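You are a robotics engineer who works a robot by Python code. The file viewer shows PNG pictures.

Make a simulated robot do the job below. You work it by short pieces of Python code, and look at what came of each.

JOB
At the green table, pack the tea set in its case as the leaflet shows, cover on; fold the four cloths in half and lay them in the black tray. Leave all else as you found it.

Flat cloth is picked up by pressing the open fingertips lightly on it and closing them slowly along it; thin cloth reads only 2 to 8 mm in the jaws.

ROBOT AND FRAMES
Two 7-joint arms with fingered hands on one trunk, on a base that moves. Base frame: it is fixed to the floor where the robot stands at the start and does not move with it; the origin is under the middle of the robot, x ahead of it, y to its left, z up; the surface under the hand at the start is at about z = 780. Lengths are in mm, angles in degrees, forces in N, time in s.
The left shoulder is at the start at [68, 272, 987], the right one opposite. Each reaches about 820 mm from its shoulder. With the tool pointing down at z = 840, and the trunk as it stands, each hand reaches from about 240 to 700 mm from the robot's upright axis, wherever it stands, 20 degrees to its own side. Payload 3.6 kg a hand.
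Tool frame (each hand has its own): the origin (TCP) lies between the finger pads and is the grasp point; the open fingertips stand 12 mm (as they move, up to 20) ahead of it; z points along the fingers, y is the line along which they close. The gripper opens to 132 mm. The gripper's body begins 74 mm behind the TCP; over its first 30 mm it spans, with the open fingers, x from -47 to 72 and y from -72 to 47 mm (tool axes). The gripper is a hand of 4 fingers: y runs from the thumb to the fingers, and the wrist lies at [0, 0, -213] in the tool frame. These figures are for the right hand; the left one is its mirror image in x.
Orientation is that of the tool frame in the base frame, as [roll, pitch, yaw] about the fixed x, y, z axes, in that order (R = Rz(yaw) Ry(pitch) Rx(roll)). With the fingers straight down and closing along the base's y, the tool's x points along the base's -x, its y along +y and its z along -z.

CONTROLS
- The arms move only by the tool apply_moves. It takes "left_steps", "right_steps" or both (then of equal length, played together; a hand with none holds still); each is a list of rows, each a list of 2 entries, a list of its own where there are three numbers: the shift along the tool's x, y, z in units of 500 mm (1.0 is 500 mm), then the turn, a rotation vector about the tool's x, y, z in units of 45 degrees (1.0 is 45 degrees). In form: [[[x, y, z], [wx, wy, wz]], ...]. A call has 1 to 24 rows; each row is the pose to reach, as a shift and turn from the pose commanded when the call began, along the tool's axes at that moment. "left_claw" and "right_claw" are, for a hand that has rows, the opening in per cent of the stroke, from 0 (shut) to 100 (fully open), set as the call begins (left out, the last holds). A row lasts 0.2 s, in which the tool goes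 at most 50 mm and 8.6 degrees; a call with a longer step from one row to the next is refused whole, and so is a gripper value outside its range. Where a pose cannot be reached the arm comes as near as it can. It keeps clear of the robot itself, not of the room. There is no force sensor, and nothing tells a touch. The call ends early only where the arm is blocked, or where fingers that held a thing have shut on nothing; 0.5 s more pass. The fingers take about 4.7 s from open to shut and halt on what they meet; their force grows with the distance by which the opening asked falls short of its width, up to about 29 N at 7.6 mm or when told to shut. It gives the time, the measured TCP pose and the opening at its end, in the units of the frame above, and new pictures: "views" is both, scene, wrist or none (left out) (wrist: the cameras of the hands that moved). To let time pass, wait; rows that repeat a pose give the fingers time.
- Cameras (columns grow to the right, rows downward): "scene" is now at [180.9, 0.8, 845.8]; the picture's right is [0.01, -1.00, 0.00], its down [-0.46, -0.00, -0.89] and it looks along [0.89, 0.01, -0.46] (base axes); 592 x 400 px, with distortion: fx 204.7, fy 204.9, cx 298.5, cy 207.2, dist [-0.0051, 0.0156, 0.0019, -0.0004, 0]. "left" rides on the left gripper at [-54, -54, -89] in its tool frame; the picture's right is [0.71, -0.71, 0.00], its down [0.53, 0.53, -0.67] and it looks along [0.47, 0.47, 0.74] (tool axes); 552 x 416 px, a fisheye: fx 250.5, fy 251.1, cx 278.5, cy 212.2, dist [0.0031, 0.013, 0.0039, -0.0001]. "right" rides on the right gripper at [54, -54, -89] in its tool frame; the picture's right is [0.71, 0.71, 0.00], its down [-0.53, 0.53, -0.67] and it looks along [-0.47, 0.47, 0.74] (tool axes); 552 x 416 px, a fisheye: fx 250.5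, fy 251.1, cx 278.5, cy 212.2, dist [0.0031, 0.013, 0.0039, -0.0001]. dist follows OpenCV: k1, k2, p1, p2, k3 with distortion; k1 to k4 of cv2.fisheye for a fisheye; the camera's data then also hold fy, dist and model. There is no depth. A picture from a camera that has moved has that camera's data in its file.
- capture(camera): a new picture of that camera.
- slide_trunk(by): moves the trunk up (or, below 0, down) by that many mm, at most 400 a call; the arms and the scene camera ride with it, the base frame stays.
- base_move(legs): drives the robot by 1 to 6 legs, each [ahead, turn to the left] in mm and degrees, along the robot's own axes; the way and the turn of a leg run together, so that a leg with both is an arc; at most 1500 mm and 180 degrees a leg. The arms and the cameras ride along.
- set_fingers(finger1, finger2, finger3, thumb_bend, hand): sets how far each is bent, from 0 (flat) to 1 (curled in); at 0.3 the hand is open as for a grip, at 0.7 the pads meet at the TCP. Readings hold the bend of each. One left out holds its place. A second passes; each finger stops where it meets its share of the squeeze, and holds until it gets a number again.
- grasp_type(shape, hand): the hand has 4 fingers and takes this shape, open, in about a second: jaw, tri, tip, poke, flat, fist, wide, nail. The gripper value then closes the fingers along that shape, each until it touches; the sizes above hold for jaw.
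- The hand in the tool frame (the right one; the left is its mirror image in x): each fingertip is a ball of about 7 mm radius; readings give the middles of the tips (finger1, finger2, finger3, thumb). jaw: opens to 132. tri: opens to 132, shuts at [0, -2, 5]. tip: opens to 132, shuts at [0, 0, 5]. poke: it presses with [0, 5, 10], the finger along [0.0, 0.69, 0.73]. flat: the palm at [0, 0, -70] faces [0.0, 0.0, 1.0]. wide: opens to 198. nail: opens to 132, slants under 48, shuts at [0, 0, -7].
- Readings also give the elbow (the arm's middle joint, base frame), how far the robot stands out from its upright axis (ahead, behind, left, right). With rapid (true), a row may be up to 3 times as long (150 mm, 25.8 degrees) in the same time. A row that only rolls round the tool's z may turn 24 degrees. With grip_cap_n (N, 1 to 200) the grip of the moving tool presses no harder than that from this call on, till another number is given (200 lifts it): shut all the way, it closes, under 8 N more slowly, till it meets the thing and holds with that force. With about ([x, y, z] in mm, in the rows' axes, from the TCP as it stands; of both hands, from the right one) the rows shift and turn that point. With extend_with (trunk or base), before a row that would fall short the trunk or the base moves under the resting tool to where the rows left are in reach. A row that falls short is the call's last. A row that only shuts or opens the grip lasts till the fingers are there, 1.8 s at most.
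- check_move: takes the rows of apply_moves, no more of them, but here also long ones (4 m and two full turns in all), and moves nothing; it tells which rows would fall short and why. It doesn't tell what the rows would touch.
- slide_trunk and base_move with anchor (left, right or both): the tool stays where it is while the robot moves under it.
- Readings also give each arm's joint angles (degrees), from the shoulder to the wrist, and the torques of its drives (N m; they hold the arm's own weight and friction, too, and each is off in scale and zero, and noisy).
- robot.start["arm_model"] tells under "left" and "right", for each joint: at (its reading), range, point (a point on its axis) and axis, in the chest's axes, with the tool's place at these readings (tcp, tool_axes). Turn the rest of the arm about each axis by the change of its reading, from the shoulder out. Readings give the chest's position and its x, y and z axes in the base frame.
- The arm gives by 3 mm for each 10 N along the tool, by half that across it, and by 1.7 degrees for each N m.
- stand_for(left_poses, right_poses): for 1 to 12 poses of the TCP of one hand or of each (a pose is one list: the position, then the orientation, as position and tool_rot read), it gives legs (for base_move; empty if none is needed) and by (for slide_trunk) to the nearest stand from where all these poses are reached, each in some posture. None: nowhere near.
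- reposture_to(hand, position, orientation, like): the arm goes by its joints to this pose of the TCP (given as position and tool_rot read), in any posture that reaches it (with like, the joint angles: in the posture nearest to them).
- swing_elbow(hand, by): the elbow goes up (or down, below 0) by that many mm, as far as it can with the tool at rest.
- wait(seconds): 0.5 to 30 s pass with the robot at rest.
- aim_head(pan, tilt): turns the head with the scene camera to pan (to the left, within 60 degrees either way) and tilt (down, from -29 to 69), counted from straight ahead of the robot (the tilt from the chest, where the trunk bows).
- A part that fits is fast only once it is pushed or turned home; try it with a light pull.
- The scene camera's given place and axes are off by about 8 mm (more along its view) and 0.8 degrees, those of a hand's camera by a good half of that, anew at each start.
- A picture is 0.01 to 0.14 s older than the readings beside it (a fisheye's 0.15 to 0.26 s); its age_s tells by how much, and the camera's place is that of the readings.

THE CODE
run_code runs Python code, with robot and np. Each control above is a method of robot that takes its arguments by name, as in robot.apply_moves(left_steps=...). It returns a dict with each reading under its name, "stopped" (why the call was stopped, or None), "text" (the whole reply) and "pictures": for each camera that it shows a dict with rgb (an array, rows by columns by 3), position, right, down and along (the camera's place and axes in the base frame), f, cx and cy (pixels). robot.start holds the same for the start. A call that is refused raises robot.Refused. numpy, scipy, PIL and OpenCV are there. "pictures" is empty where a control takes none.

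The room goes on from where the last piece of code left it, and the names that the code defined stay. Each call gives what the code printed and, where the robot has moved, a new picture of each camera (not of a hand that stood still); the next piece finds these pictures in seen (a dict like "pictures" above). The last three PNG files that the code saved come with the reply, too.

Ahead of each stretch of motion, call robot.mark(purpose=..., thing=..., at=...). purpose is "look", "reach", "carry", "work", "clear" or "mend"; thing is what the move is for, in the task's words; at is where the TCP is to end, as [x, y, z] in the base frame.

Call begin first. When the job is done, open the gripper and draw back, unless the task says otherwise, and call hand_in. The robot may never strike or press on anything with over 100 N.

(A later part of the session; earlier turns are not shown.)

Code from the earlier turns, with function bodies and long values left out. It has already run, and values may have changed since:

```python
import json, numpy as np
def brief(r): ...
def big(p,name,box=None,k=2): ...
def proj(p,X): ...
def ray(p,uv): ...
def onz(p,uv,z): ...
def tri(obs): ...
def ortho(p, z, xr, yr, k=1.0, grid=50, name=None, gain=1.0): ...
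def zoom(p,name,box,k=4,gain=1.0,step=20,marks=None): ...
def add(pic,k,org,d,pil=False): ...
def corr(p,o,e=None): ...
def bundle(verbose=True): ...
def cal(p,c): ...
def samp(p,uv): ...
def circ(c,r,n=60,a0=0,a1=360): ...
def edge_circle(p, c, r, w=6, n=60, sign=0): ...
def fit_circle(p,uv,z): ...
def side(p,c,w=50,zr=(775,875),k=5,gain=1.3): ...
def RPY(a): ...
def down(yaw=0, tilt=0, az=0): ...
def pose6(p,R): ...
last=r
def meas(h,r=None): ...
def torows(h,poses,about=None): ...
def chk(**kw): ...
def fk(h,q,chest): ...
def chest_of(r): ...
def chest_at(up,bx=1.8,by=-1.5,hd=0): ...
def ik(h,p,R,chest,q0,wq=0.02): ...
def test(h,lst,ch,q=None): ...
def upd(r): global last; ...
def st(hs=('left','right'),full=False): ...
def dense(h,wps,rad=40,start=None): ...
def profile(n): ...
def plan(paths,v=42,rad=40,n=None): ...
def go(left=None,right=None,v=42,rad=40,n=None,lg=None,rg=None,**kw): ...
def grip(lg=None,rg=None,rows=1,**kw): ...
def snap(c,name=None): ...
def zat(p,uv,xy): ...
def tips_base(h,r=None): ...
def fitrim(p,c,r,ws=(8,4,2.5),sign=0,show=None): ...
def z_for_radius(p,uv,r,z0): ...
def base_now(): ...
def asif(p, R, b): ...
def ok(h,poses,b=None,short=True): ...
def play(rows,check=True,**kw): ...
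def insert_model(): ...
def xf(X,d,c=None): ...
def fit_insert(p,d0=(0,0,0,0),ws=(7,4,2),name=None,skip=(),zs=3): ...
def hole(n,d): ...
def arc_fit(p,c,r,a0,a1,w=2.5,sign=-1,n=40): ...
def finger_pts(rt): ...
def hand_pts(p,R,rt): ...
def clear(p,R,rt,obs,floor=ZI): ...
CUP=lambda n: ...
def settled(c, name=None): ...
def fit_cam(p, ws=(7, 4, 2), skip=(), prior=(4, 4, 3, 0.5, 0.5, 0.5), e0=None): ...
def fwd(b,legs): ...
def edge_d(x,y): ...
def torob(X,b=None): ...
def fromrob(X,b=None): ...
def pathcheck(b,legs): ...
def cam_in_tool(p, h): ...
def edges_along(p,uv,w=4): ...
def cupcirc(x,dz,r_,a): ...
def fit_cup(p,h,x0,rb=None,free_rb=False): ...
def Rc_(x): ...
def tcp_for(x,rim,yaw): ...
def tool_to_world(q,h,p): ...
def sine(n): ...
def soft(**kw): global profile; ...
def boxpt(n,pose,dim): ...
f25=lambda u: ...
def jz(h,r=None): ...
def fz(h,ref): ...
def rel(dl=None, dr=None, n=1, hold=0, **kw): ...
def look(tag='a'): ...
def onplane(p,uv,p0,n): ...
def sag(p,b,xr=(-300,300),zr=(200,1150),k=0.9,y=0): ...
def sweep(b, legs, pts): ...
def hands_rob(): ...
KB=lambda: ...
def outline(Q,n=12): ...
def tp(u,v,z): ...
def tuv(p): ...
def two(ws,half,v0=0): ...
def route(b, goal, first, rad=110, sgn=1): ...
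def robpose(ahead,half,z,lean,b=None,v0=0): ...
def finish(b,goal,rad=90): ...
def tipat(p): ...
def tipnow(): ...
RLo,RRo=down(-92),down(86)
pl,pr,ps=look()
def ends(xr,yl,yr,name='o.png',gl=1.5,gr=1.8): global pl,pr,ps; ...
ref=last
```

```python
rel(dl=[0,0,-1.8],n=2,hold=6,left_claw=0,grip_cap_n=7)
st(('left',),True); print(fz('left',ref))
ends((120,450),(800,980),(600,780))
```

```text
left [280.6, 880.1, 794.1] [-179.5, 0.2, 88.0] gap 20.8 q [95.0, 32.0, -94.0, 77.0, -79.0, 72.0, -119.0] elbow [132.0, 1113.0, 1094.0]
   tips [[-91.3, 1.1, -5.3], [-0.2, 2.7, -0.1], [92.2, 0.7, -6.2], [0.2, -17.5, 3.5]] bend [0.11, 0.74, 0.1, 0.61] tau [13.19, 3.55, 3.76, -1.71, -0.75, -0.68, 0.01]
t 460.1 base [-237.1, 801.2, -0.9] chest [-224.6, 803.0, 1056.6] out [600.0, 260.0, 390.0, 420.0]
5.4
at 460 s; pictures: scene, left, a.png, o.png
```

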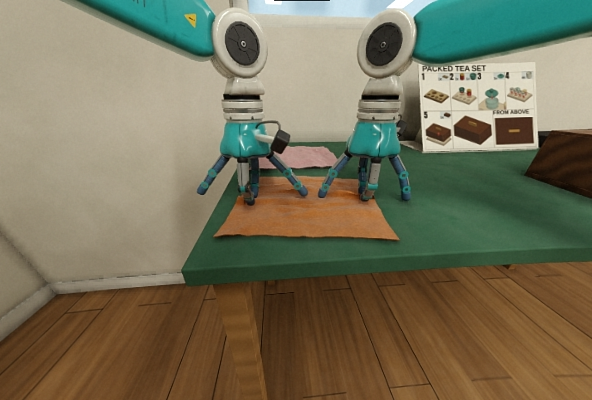

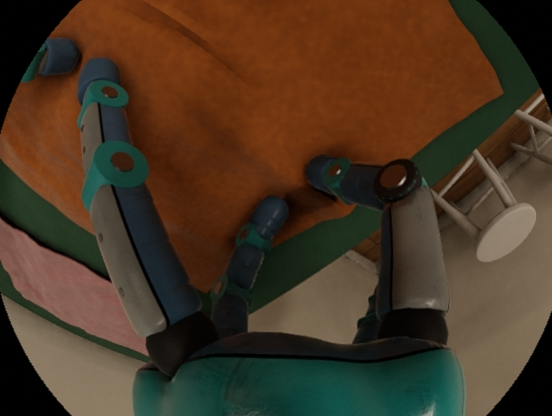

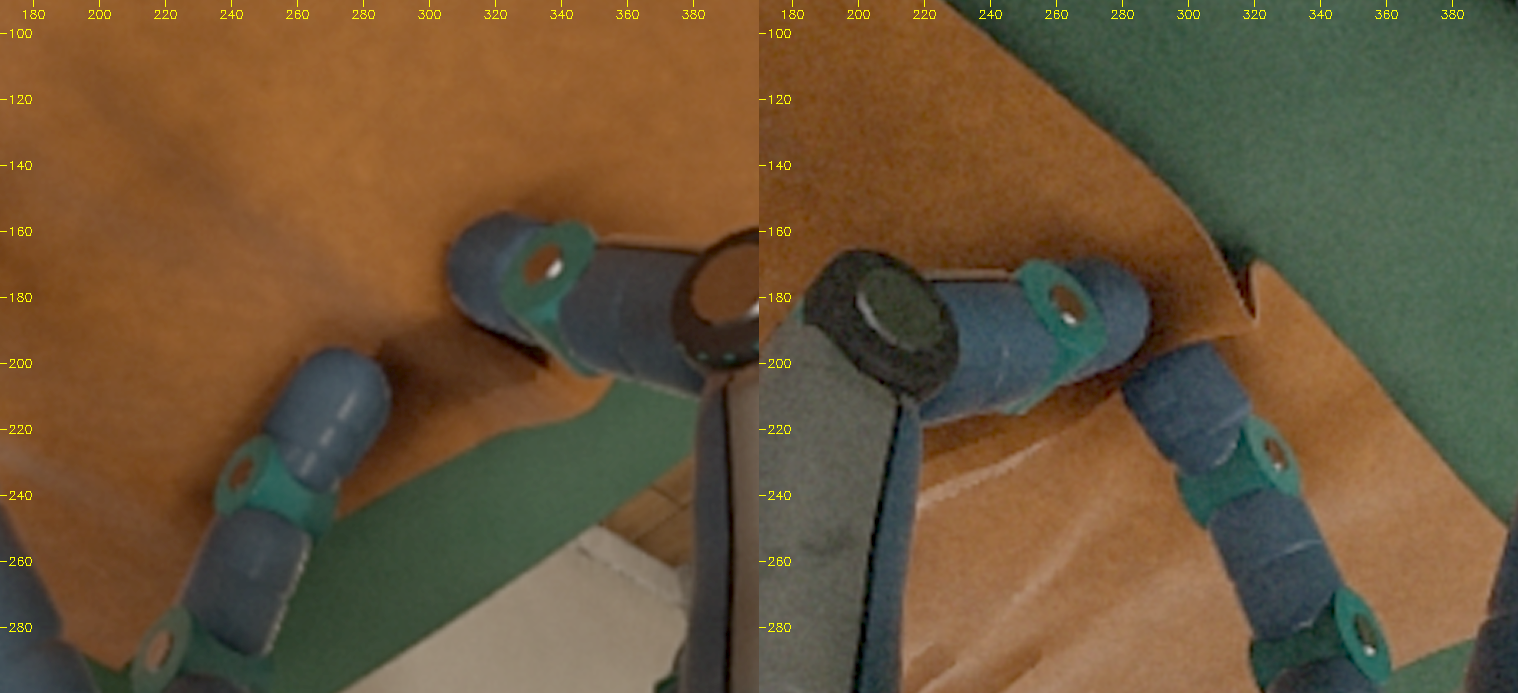

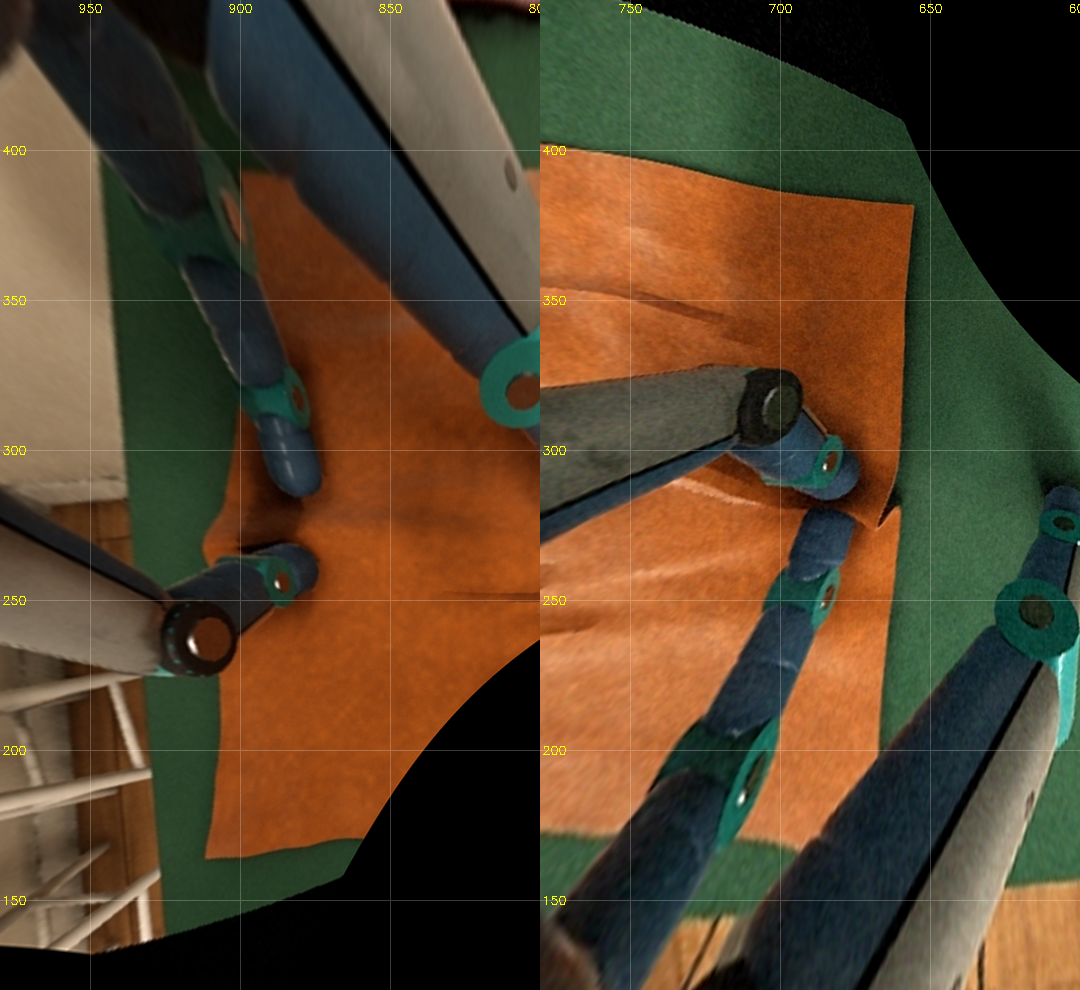

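```python
rel(dl=[0,0,2.0],n=2,hold=4,left_claw=0,grip_cap_n=7)
st(('left',),True); print(fz('left',ref))
ends((120,450),(800,980),(600,780))
```

```text
left [282.2, 880.0, 794.7] [-179.7, 0.3, 88.1] gap 16.4 q [95.0, 32.0, -94.0, 77.0, -80.0, 72.0, -119.0] elbow [132.0, 1113.0, 1094.0]
   tips [[-76.1, 0.4, 3.4], [-1.0, 2.0, 0.4], [78.1, 0.7, 3.2], [-0.3, -15.6, 2.1]] bend [0.27, 0.74, 0.25, 0.63] tau [14.34, 4.57, 3.6, -0.69, -0.19, 0.17, 0.05]
t 461.6 base [-237.1, 801.2, -0.9] chest [-224.1, 803.0, 1056.5] out [600.0, 260.0, 390.0, 420.0]
3.6
at 462 s; pictures: scene, left, a.png, o.png
```

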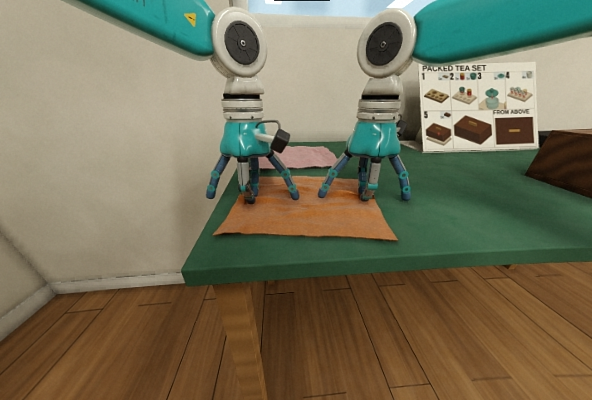

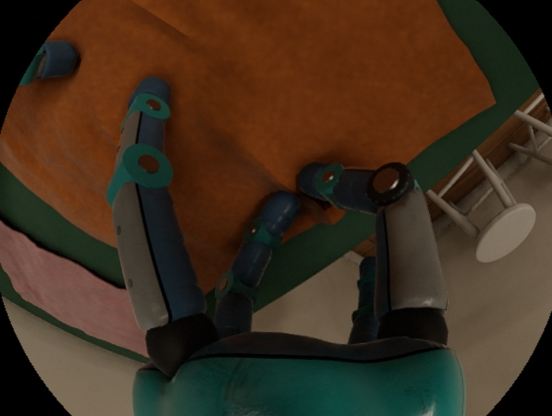

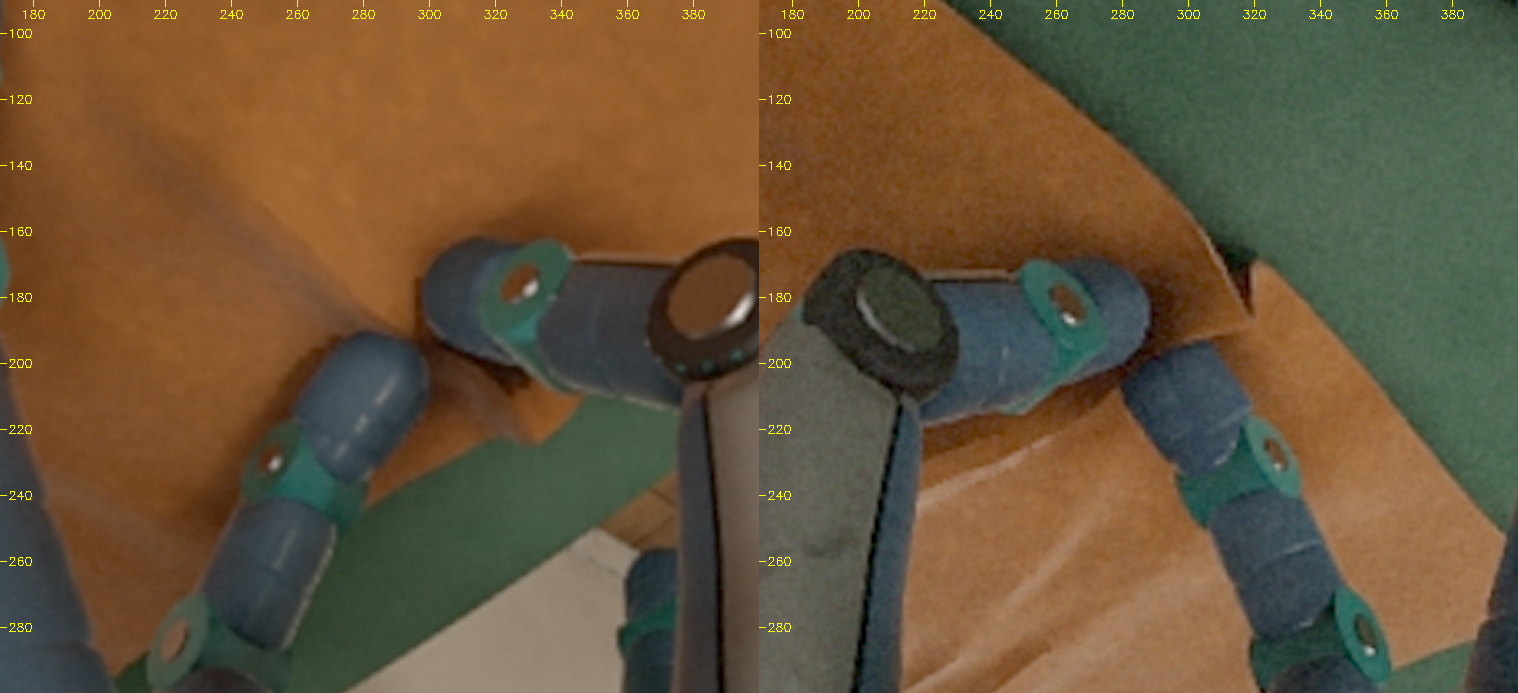

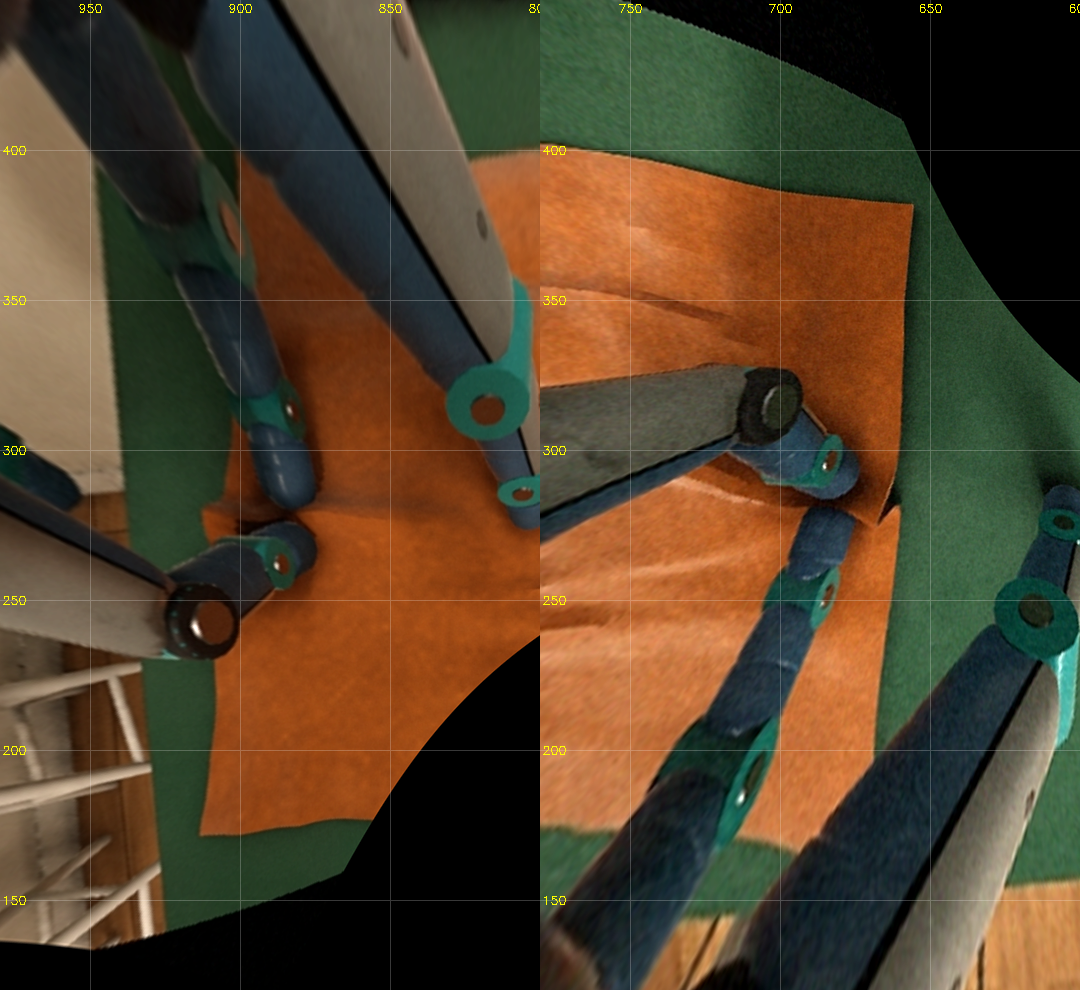

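```python
robot.mark(purpose='carry',thing='orange cloth',at=[283,781,830])
r=rel(dl=[0,0,32],dr=[0,0,32],n=6,hold=2)
print(r['stopped']); st(full=True)
pl,pr,ps=look()
zoom(ps,'s.png',(150,100,450,300),5,1.4)
```

```text
None
left [282.0, 880.2, 825.2] [-179.7, 0.2, 88.1] gap 10.2 q [98.0, 33.0, -92.0, 78.0, -78.0, 74.0, -119.0] elbow [130.0, 1117.0, 1111.0]
   tips [[-75.8, 0.0, 4.1], [-0.2, 0.4, 0.8], [77.7, -0.4, 4.8], [0.2, -11.6, 3.6]] bend [0.27, 0.74, 0.25, 0.65] tau [15.43, 4.6, 5.38, -0.79, 0.07, -0.04, 0.01]
right [284.9, 681.2, 825.1] [179.9, 0.0, -94.2] gap 9.3 q [86.0, 36.0, -74.0, 80.0, 88.0, -87.0, -116.0] elbow [116.0, 446.0, 1059.0]
   tips [[75.0, -0.3, 3.4], [0.3, 6.4, 2.9], [-76.0, 0.2, 3.5], [0.7, -6.1, 3.0]] bend [0.28, 0.71, 0.27, 0.68] tau [14.97, 4.16, 6.06, 0.15, 0.05, 0.05, 0.04]
t 463.4 base [-237.1, 801.2, -0.9] chest [-223.6, 802.9, 1056.6] out [600.0, 260.0, 390.0, 420.0]
at 463 s; pictures: scene, right, left, a.png, s.png
```

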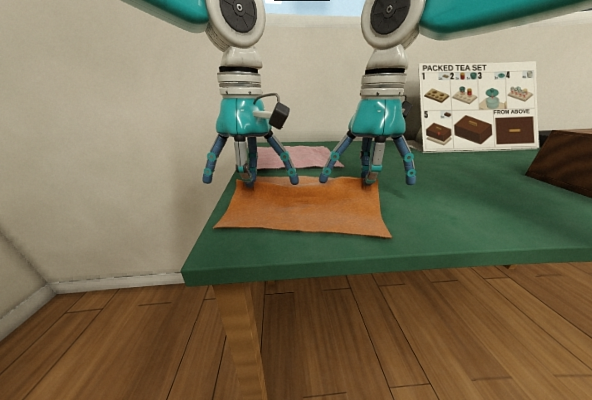

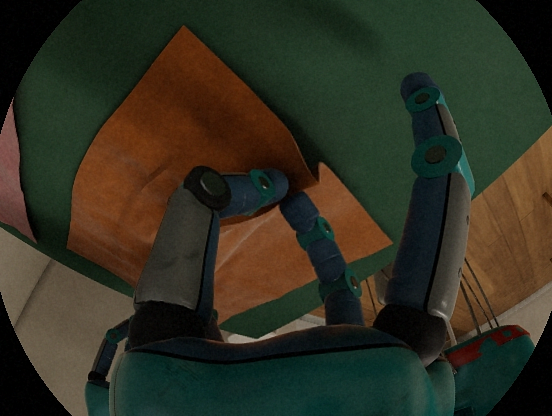

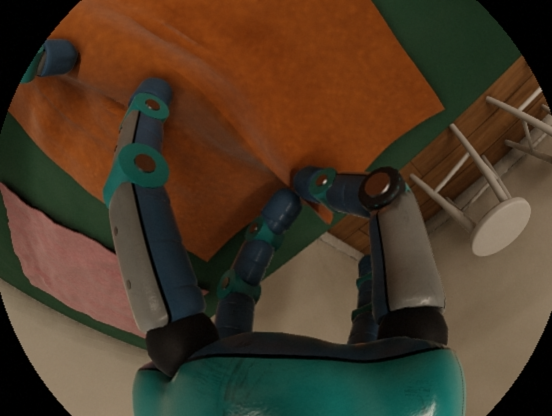

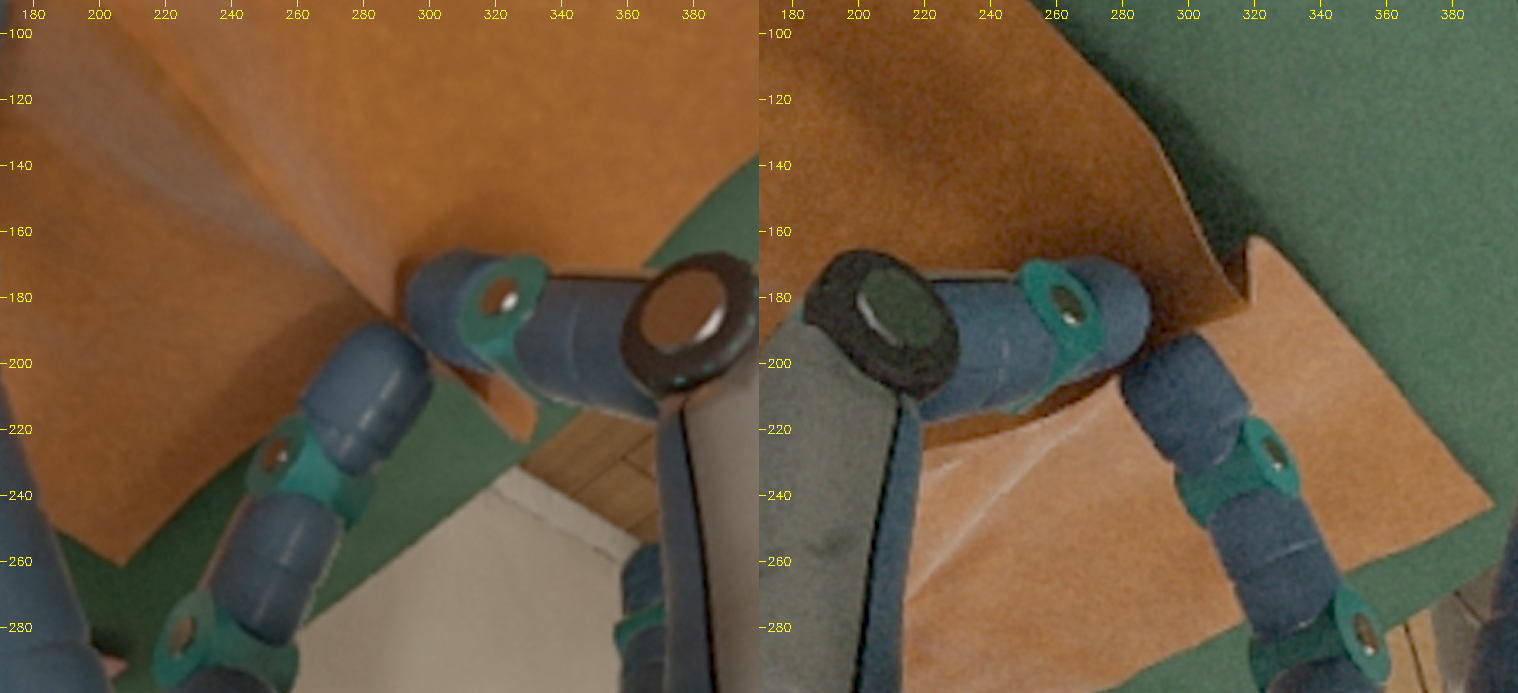

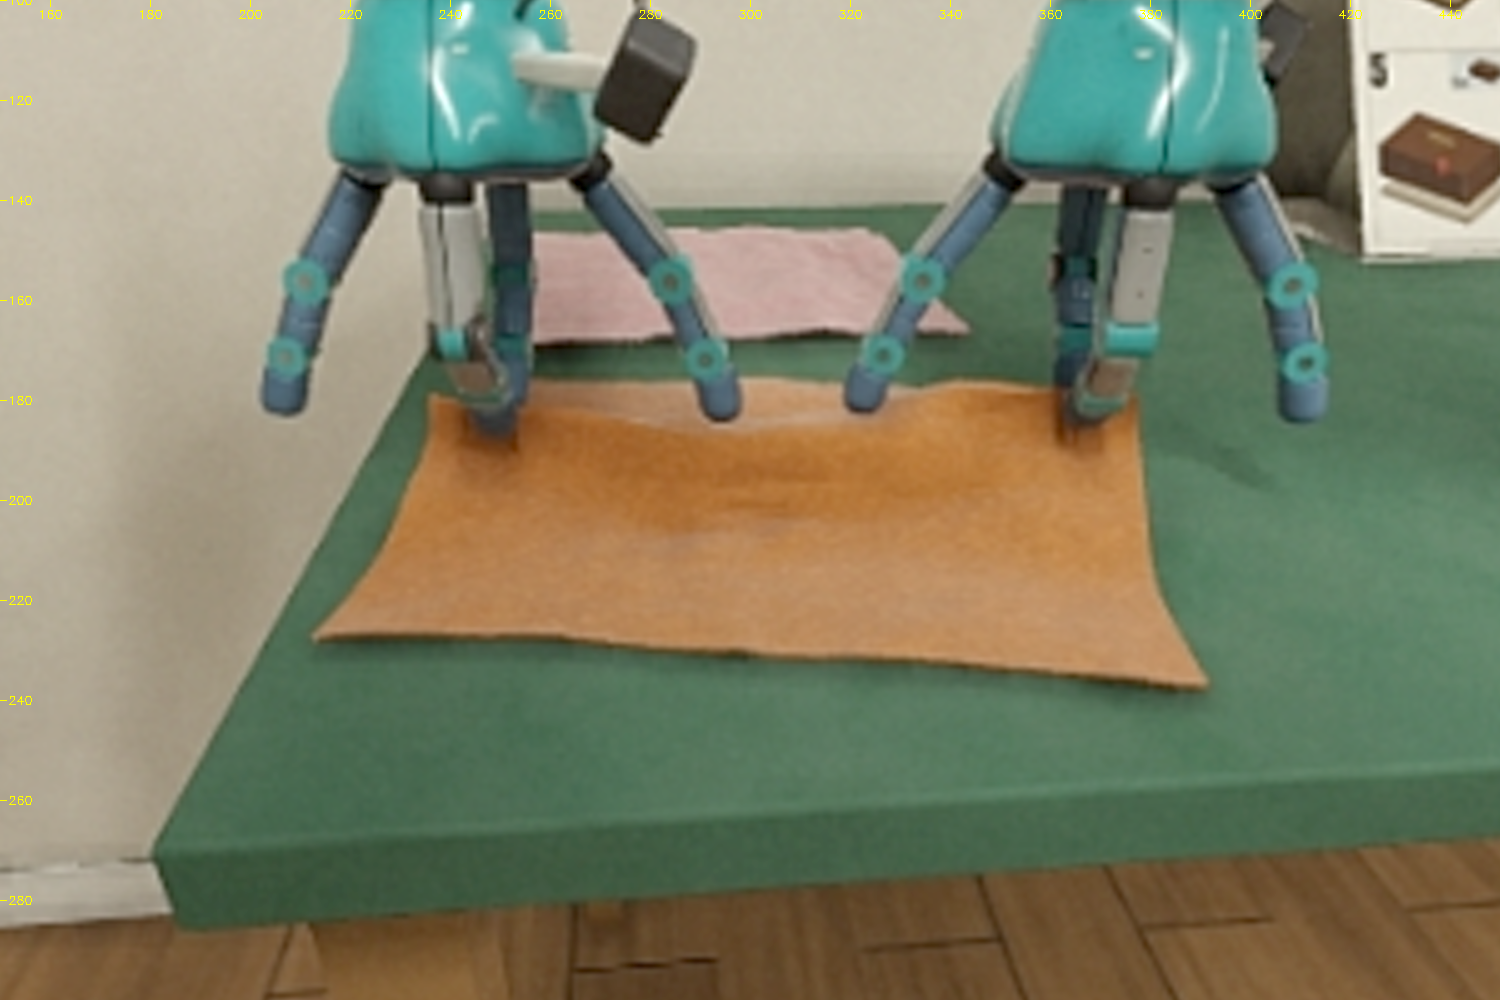

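```python
b=base_now()
half=101
pL,pR=robpose(450,half,1035,10,v0=-10)
mid=np.array([283.3,780.7])
e=np.array([-0.014,1.0])
L1=(np.array([*(mid+e*half),915]),down(-91.5)); R1=(np.array([*(mid-e*half),915]),down(87.5))
robot.mark(purpose='carry',thing='orange cloth',at=[float(pL[0][0]),float((pL[0][1]+pR[0][1])/2),1035])
r=soft(left=[L1,pL],right=[R1,pR],v=22,rad=60,hold=2)
print(r['stopped']); st(full=True)
pl,pr,ps=look()
zoom(ps,'s.png',(150,0,450,200),5,1.4)
```

```text
None
left [214.4, 884.3, 1034.0] [170.0, -0.1, 89.0] gap 10.2 q [119.0, 47.0, -83.0, 98.0, -70.0, 86.0, -105.0] elbow [80.0, 1157.0, 1236.0]
   tips [[-75.8, 0.0, 4.1], [-0.2, 0.4, 0.8], [77.7, -0.4, 4.8], [0.2, -11.6, 3.6]] bend [0.27, 0.74, 0.25, 0.65] tau [13.46, 3.07, 5.14, -2.26, -0.04, 0.05, 0.08]
right [210.6, 682.8, 1034.5] [-170.1, 0.1, -90.9] gap 9.3 q [103.0, 48.0, -62.0, 101.0, 100.0, -101.0, -103.0] elbow [90.0, 416.0, 1173.0]
   tips [[75.0, -0.3, 3.4], [0.3, 6.4, 2.9], [-76.0, 0.2, 3.5], [0.7, -6.1, 3.0]] bend [0.28, 0.71, 0.27, 0.68] tau [12.11, 4.29, 5.92, -1.3, -0.06, 0.03, 0.01]
t 467.1 base [-237.1, 801.2, -0.9] chest [-223.3, 802.7, 1055.6] out [510.0, 260.0, 420.0, 450.0]
at 467 s; pictures: scene, right, left, a.png, s.png
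```

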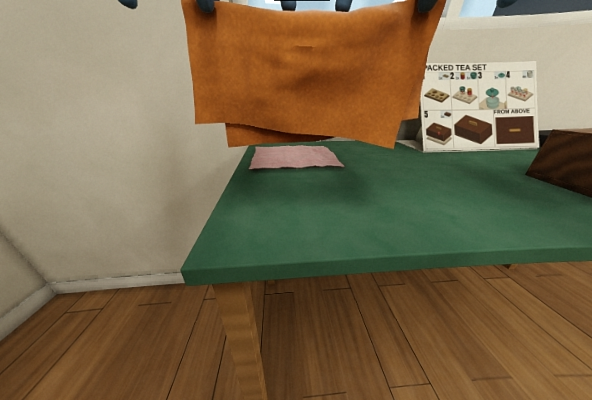

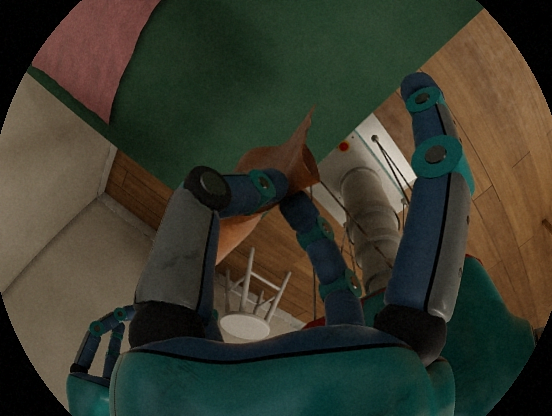

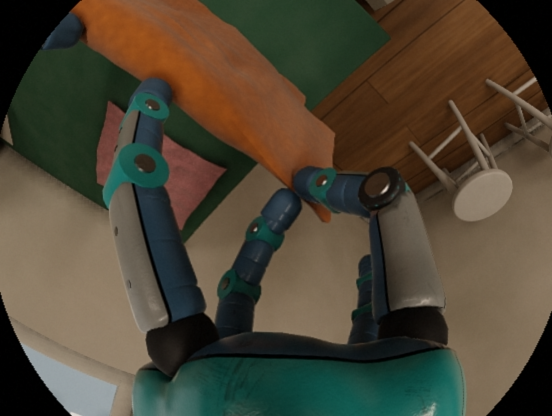

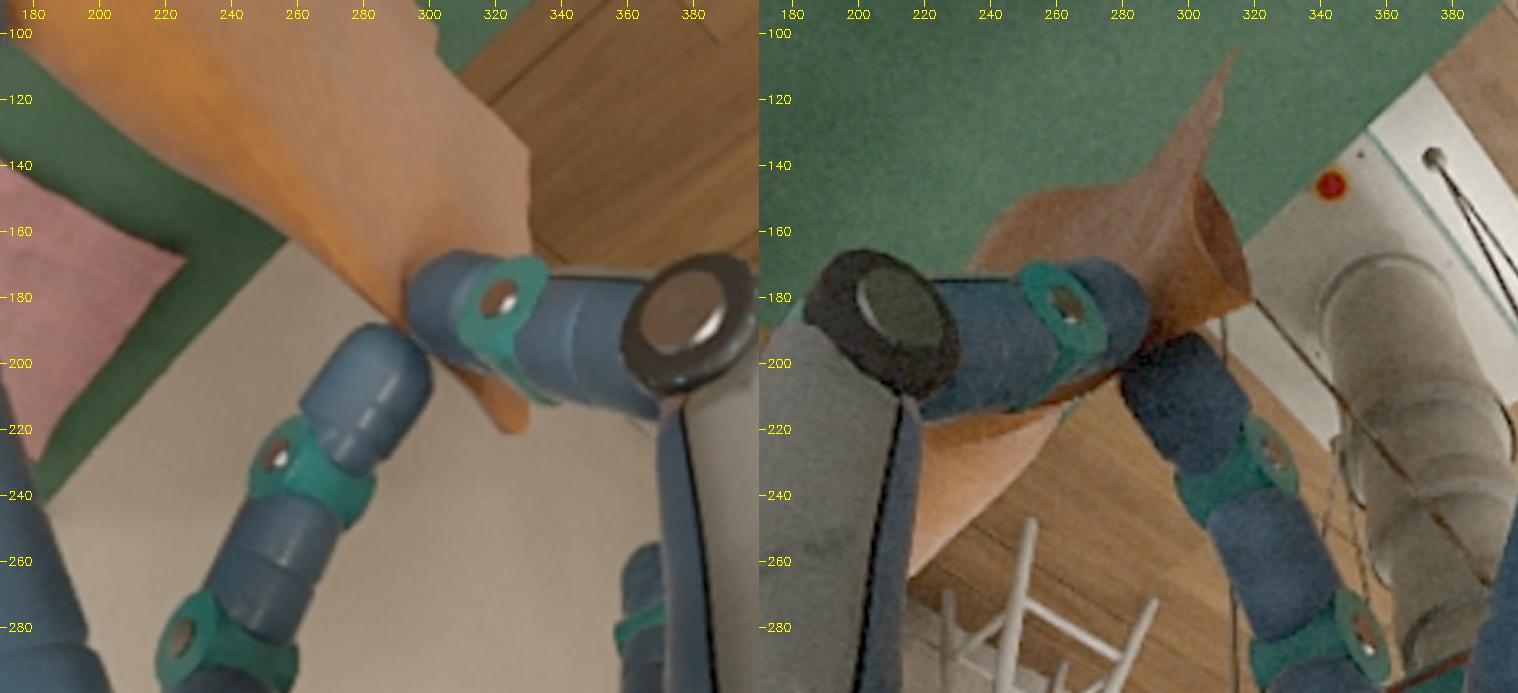

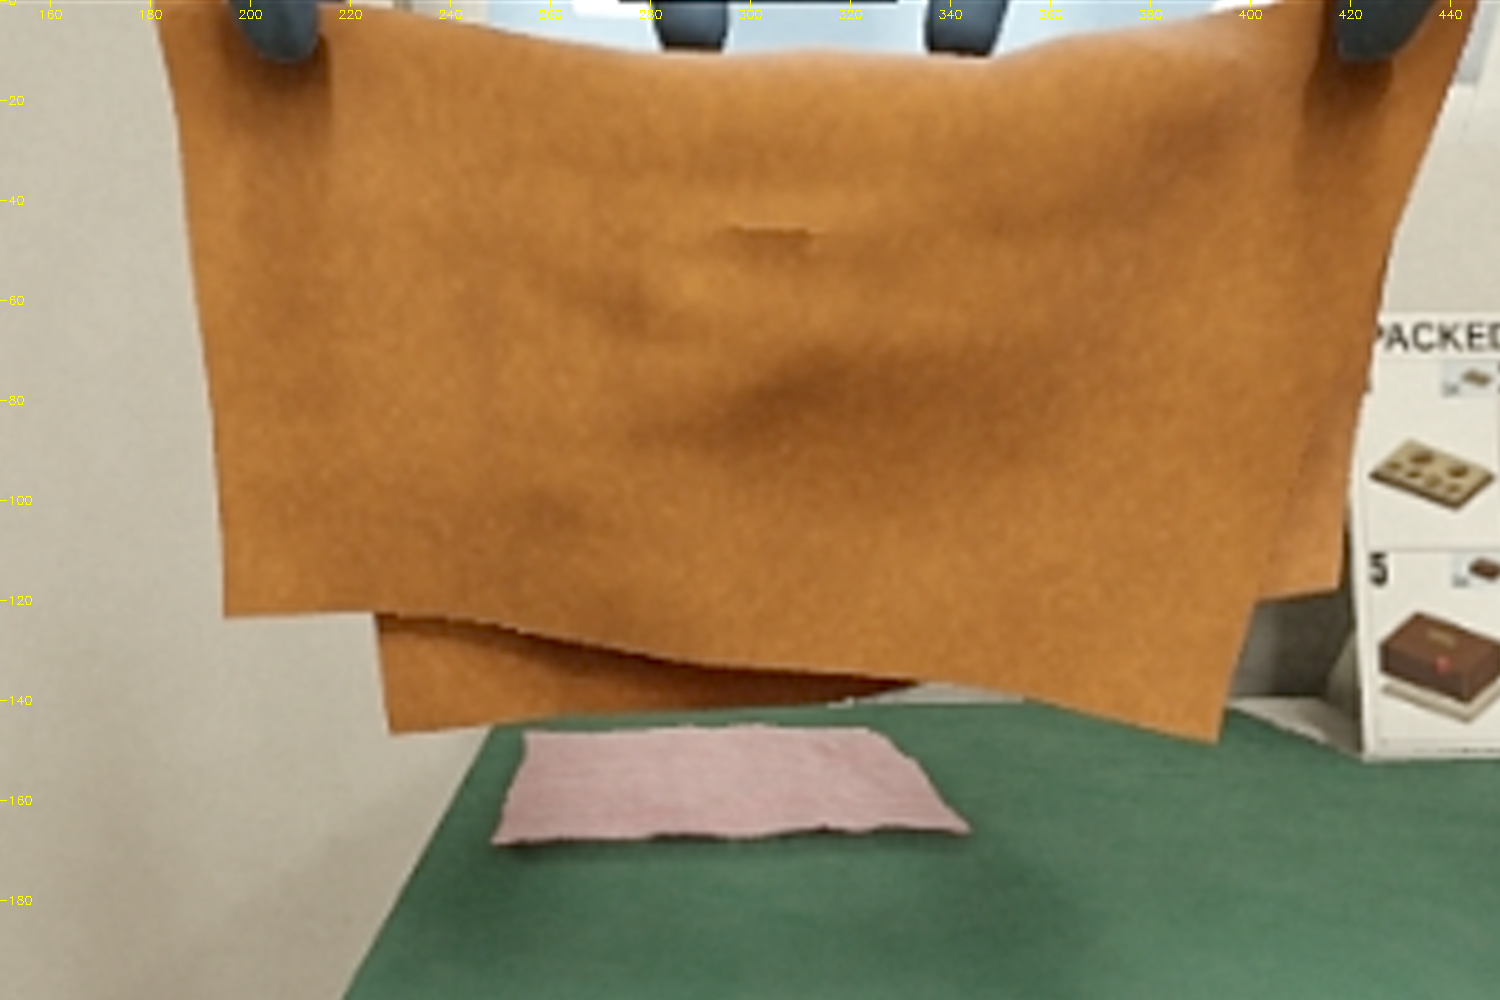

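```python
for nm,uv in dict(NL=(195,123),FL=(228,146.5),NR=(393.5,148),FR=(417.5,117)).items():
    d=ray(ps,np.array(uv,float)); 
    out=[]
    for X in (200,212,225):
        t=(X-ps['position'][0])/d[0]; out.append(np.round(ps['position']+d*t).tolist())
    print(nm,out)
print(ps['position'])
zoom(pl,'l.png',(60,0,400,260),5,1.6); zoom(pr,'r.png',(150,60,400,300),5,1.8)
```

```text
NL [[200.0, 922.0, 923.0], [212.0, 928.0, 922.0], [225.0, 934.0, 920.0]]
FL [[200.0, 888.0, 896.0], [212.0, 892.0, 893.0], [225.0, 896.0, 890.0]]
NR [[200.0, 680.0, 894.0], [212.0, 674.0, 892.0], [225.0, 668.0, 889.0]]
FR [[200.0, 660.0, 930.0], [212.0, 653.0, 929.0], [225.0, 646.0, 928.0]]
[-60.75461768 801.20063007 952.65490198]
at 467 s; pictures: l.png, r.png
```

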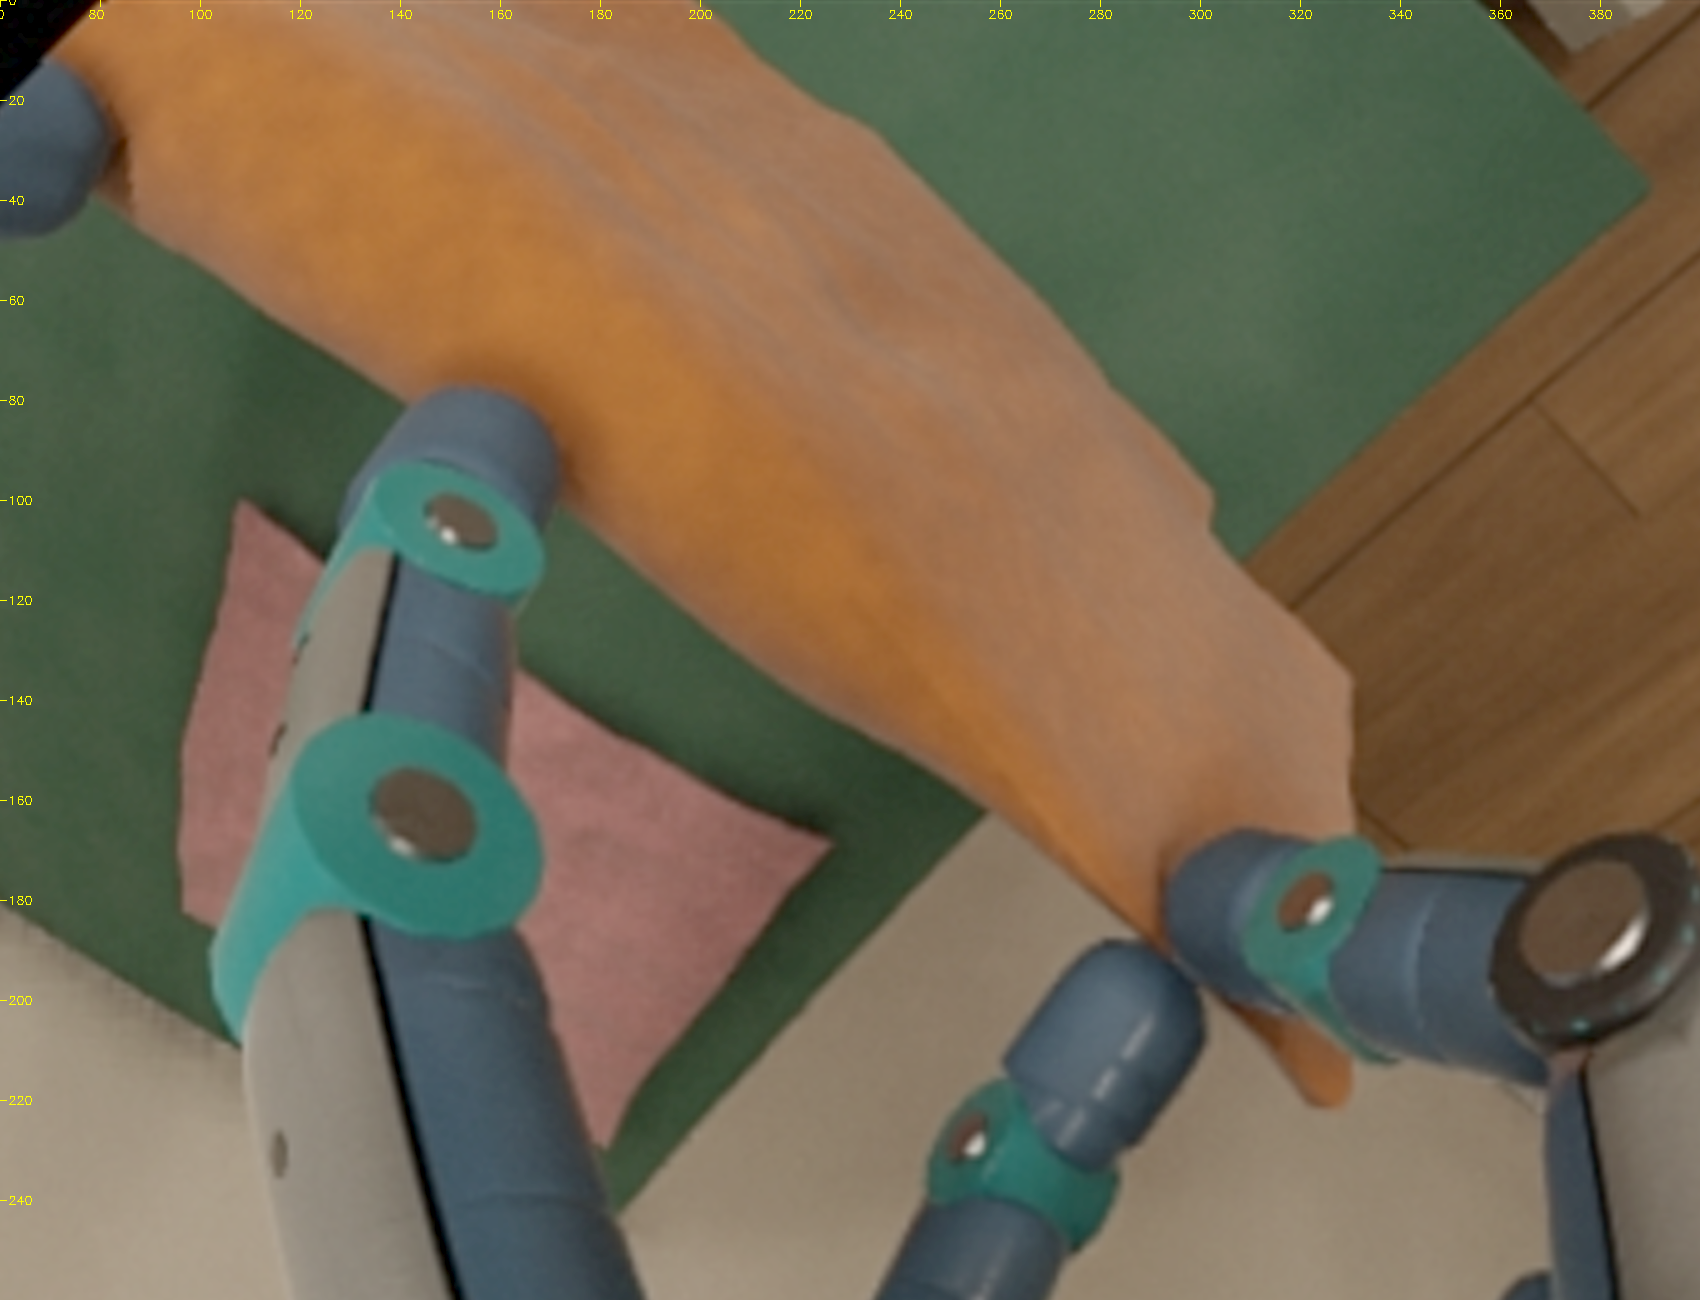

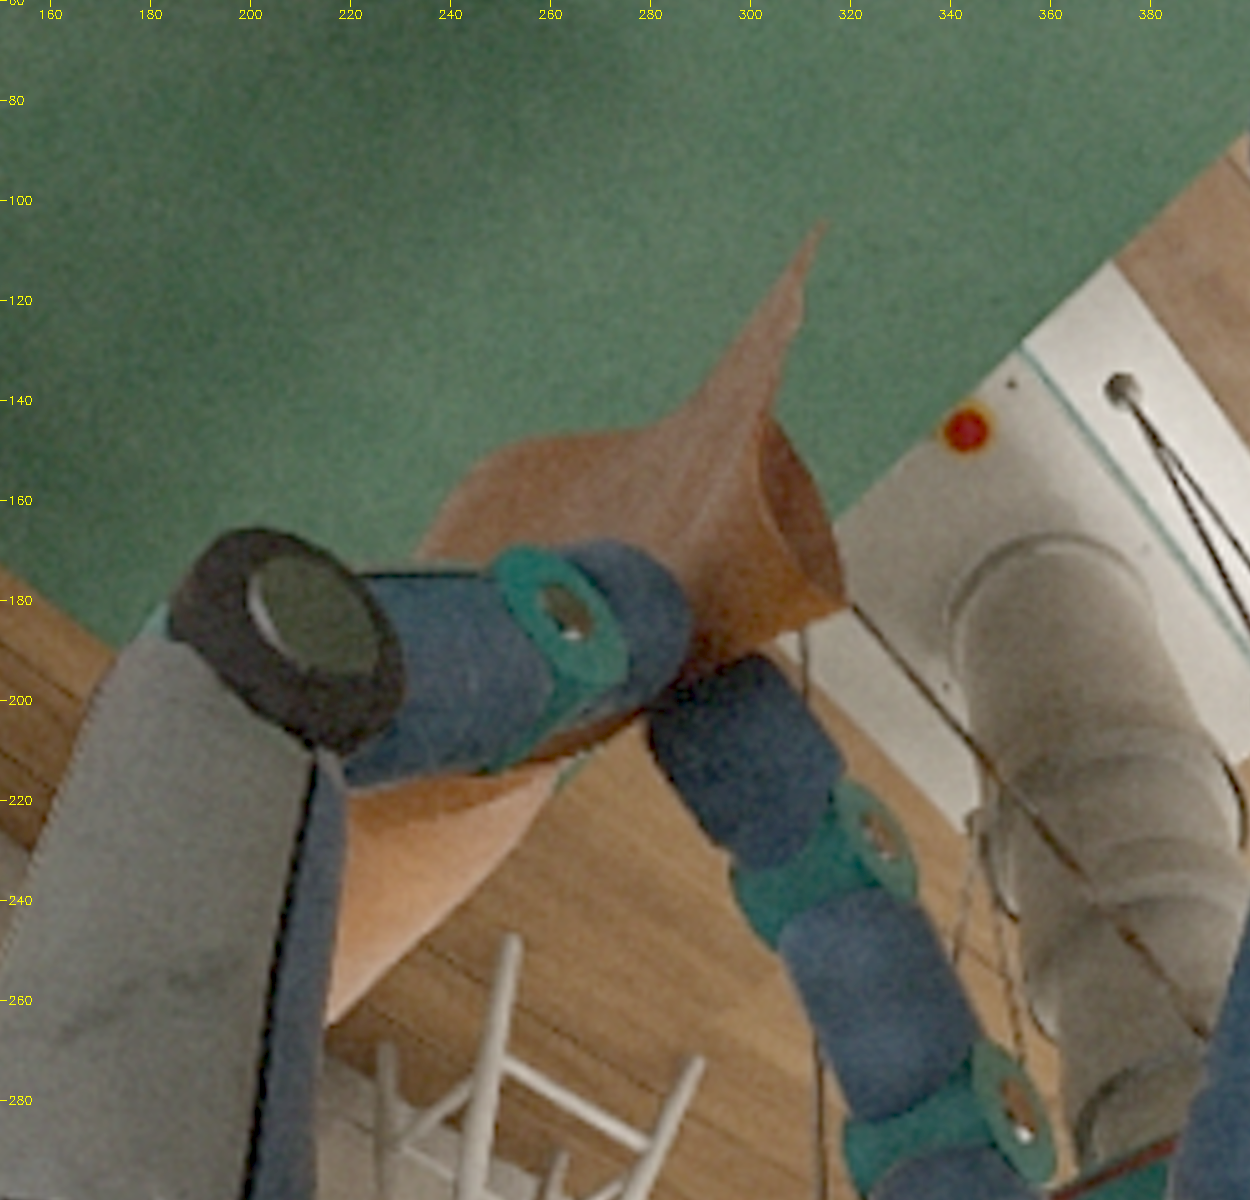

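```python
def pair(x,yc,z,lean=0,yaw=0,half=101):
    e=np.array([-np.sin(np.radians(yaw)),np.cos(np.radians(yaw)),0])
    c=np.array([x,yc,z],float)
    return (c+e*half,down(yaw-90,lean,yaw)),(c-e*half,down(yaw+90,lean,yaw))
W=[pair(200,755,955,3),pair(208,752,918,1),pair(325,752,815,0),pair(335,752,808,0)]
robot.mark(purpose='mend',thing='orange cloth',at=[335,752,808])
r=soft(left=[w[0] for w in W],right=[w[1] for w in W],v=18,rad=25,hold=2)
print(r['stopped']); st()
ends((120,400),(740,940),(570,770))
zoom(ps,'s.png',(180,130,480,290),5,1.4)
```

```text
None
left [335.1, 853.6, 808.4] [179.6, -0.1, 90.1] gap 10.2 q [96.0, 21.0, -92.0, 54.0, -77.0, 76.0, -129.0] elbow [133.0, 1055.0, 1083.0]
right [337.0, 650.9, 809.6] [-179.6, -0.1, -90.2] gap 9.3 q [84.0, 33.0, -73.0, 64.0, 86.0, -86.0, -132.0] elbow [118.0, 460.0, 1047.0]
t 473.7 base [-237.1, 801.2, -0.9] chest [-223.4, 802.8, 1057.1] out [660.0, 260.0, 350.0, 410.0]
at 474 s; pictures: scene, right, left, a.png, o.png, s.png
```

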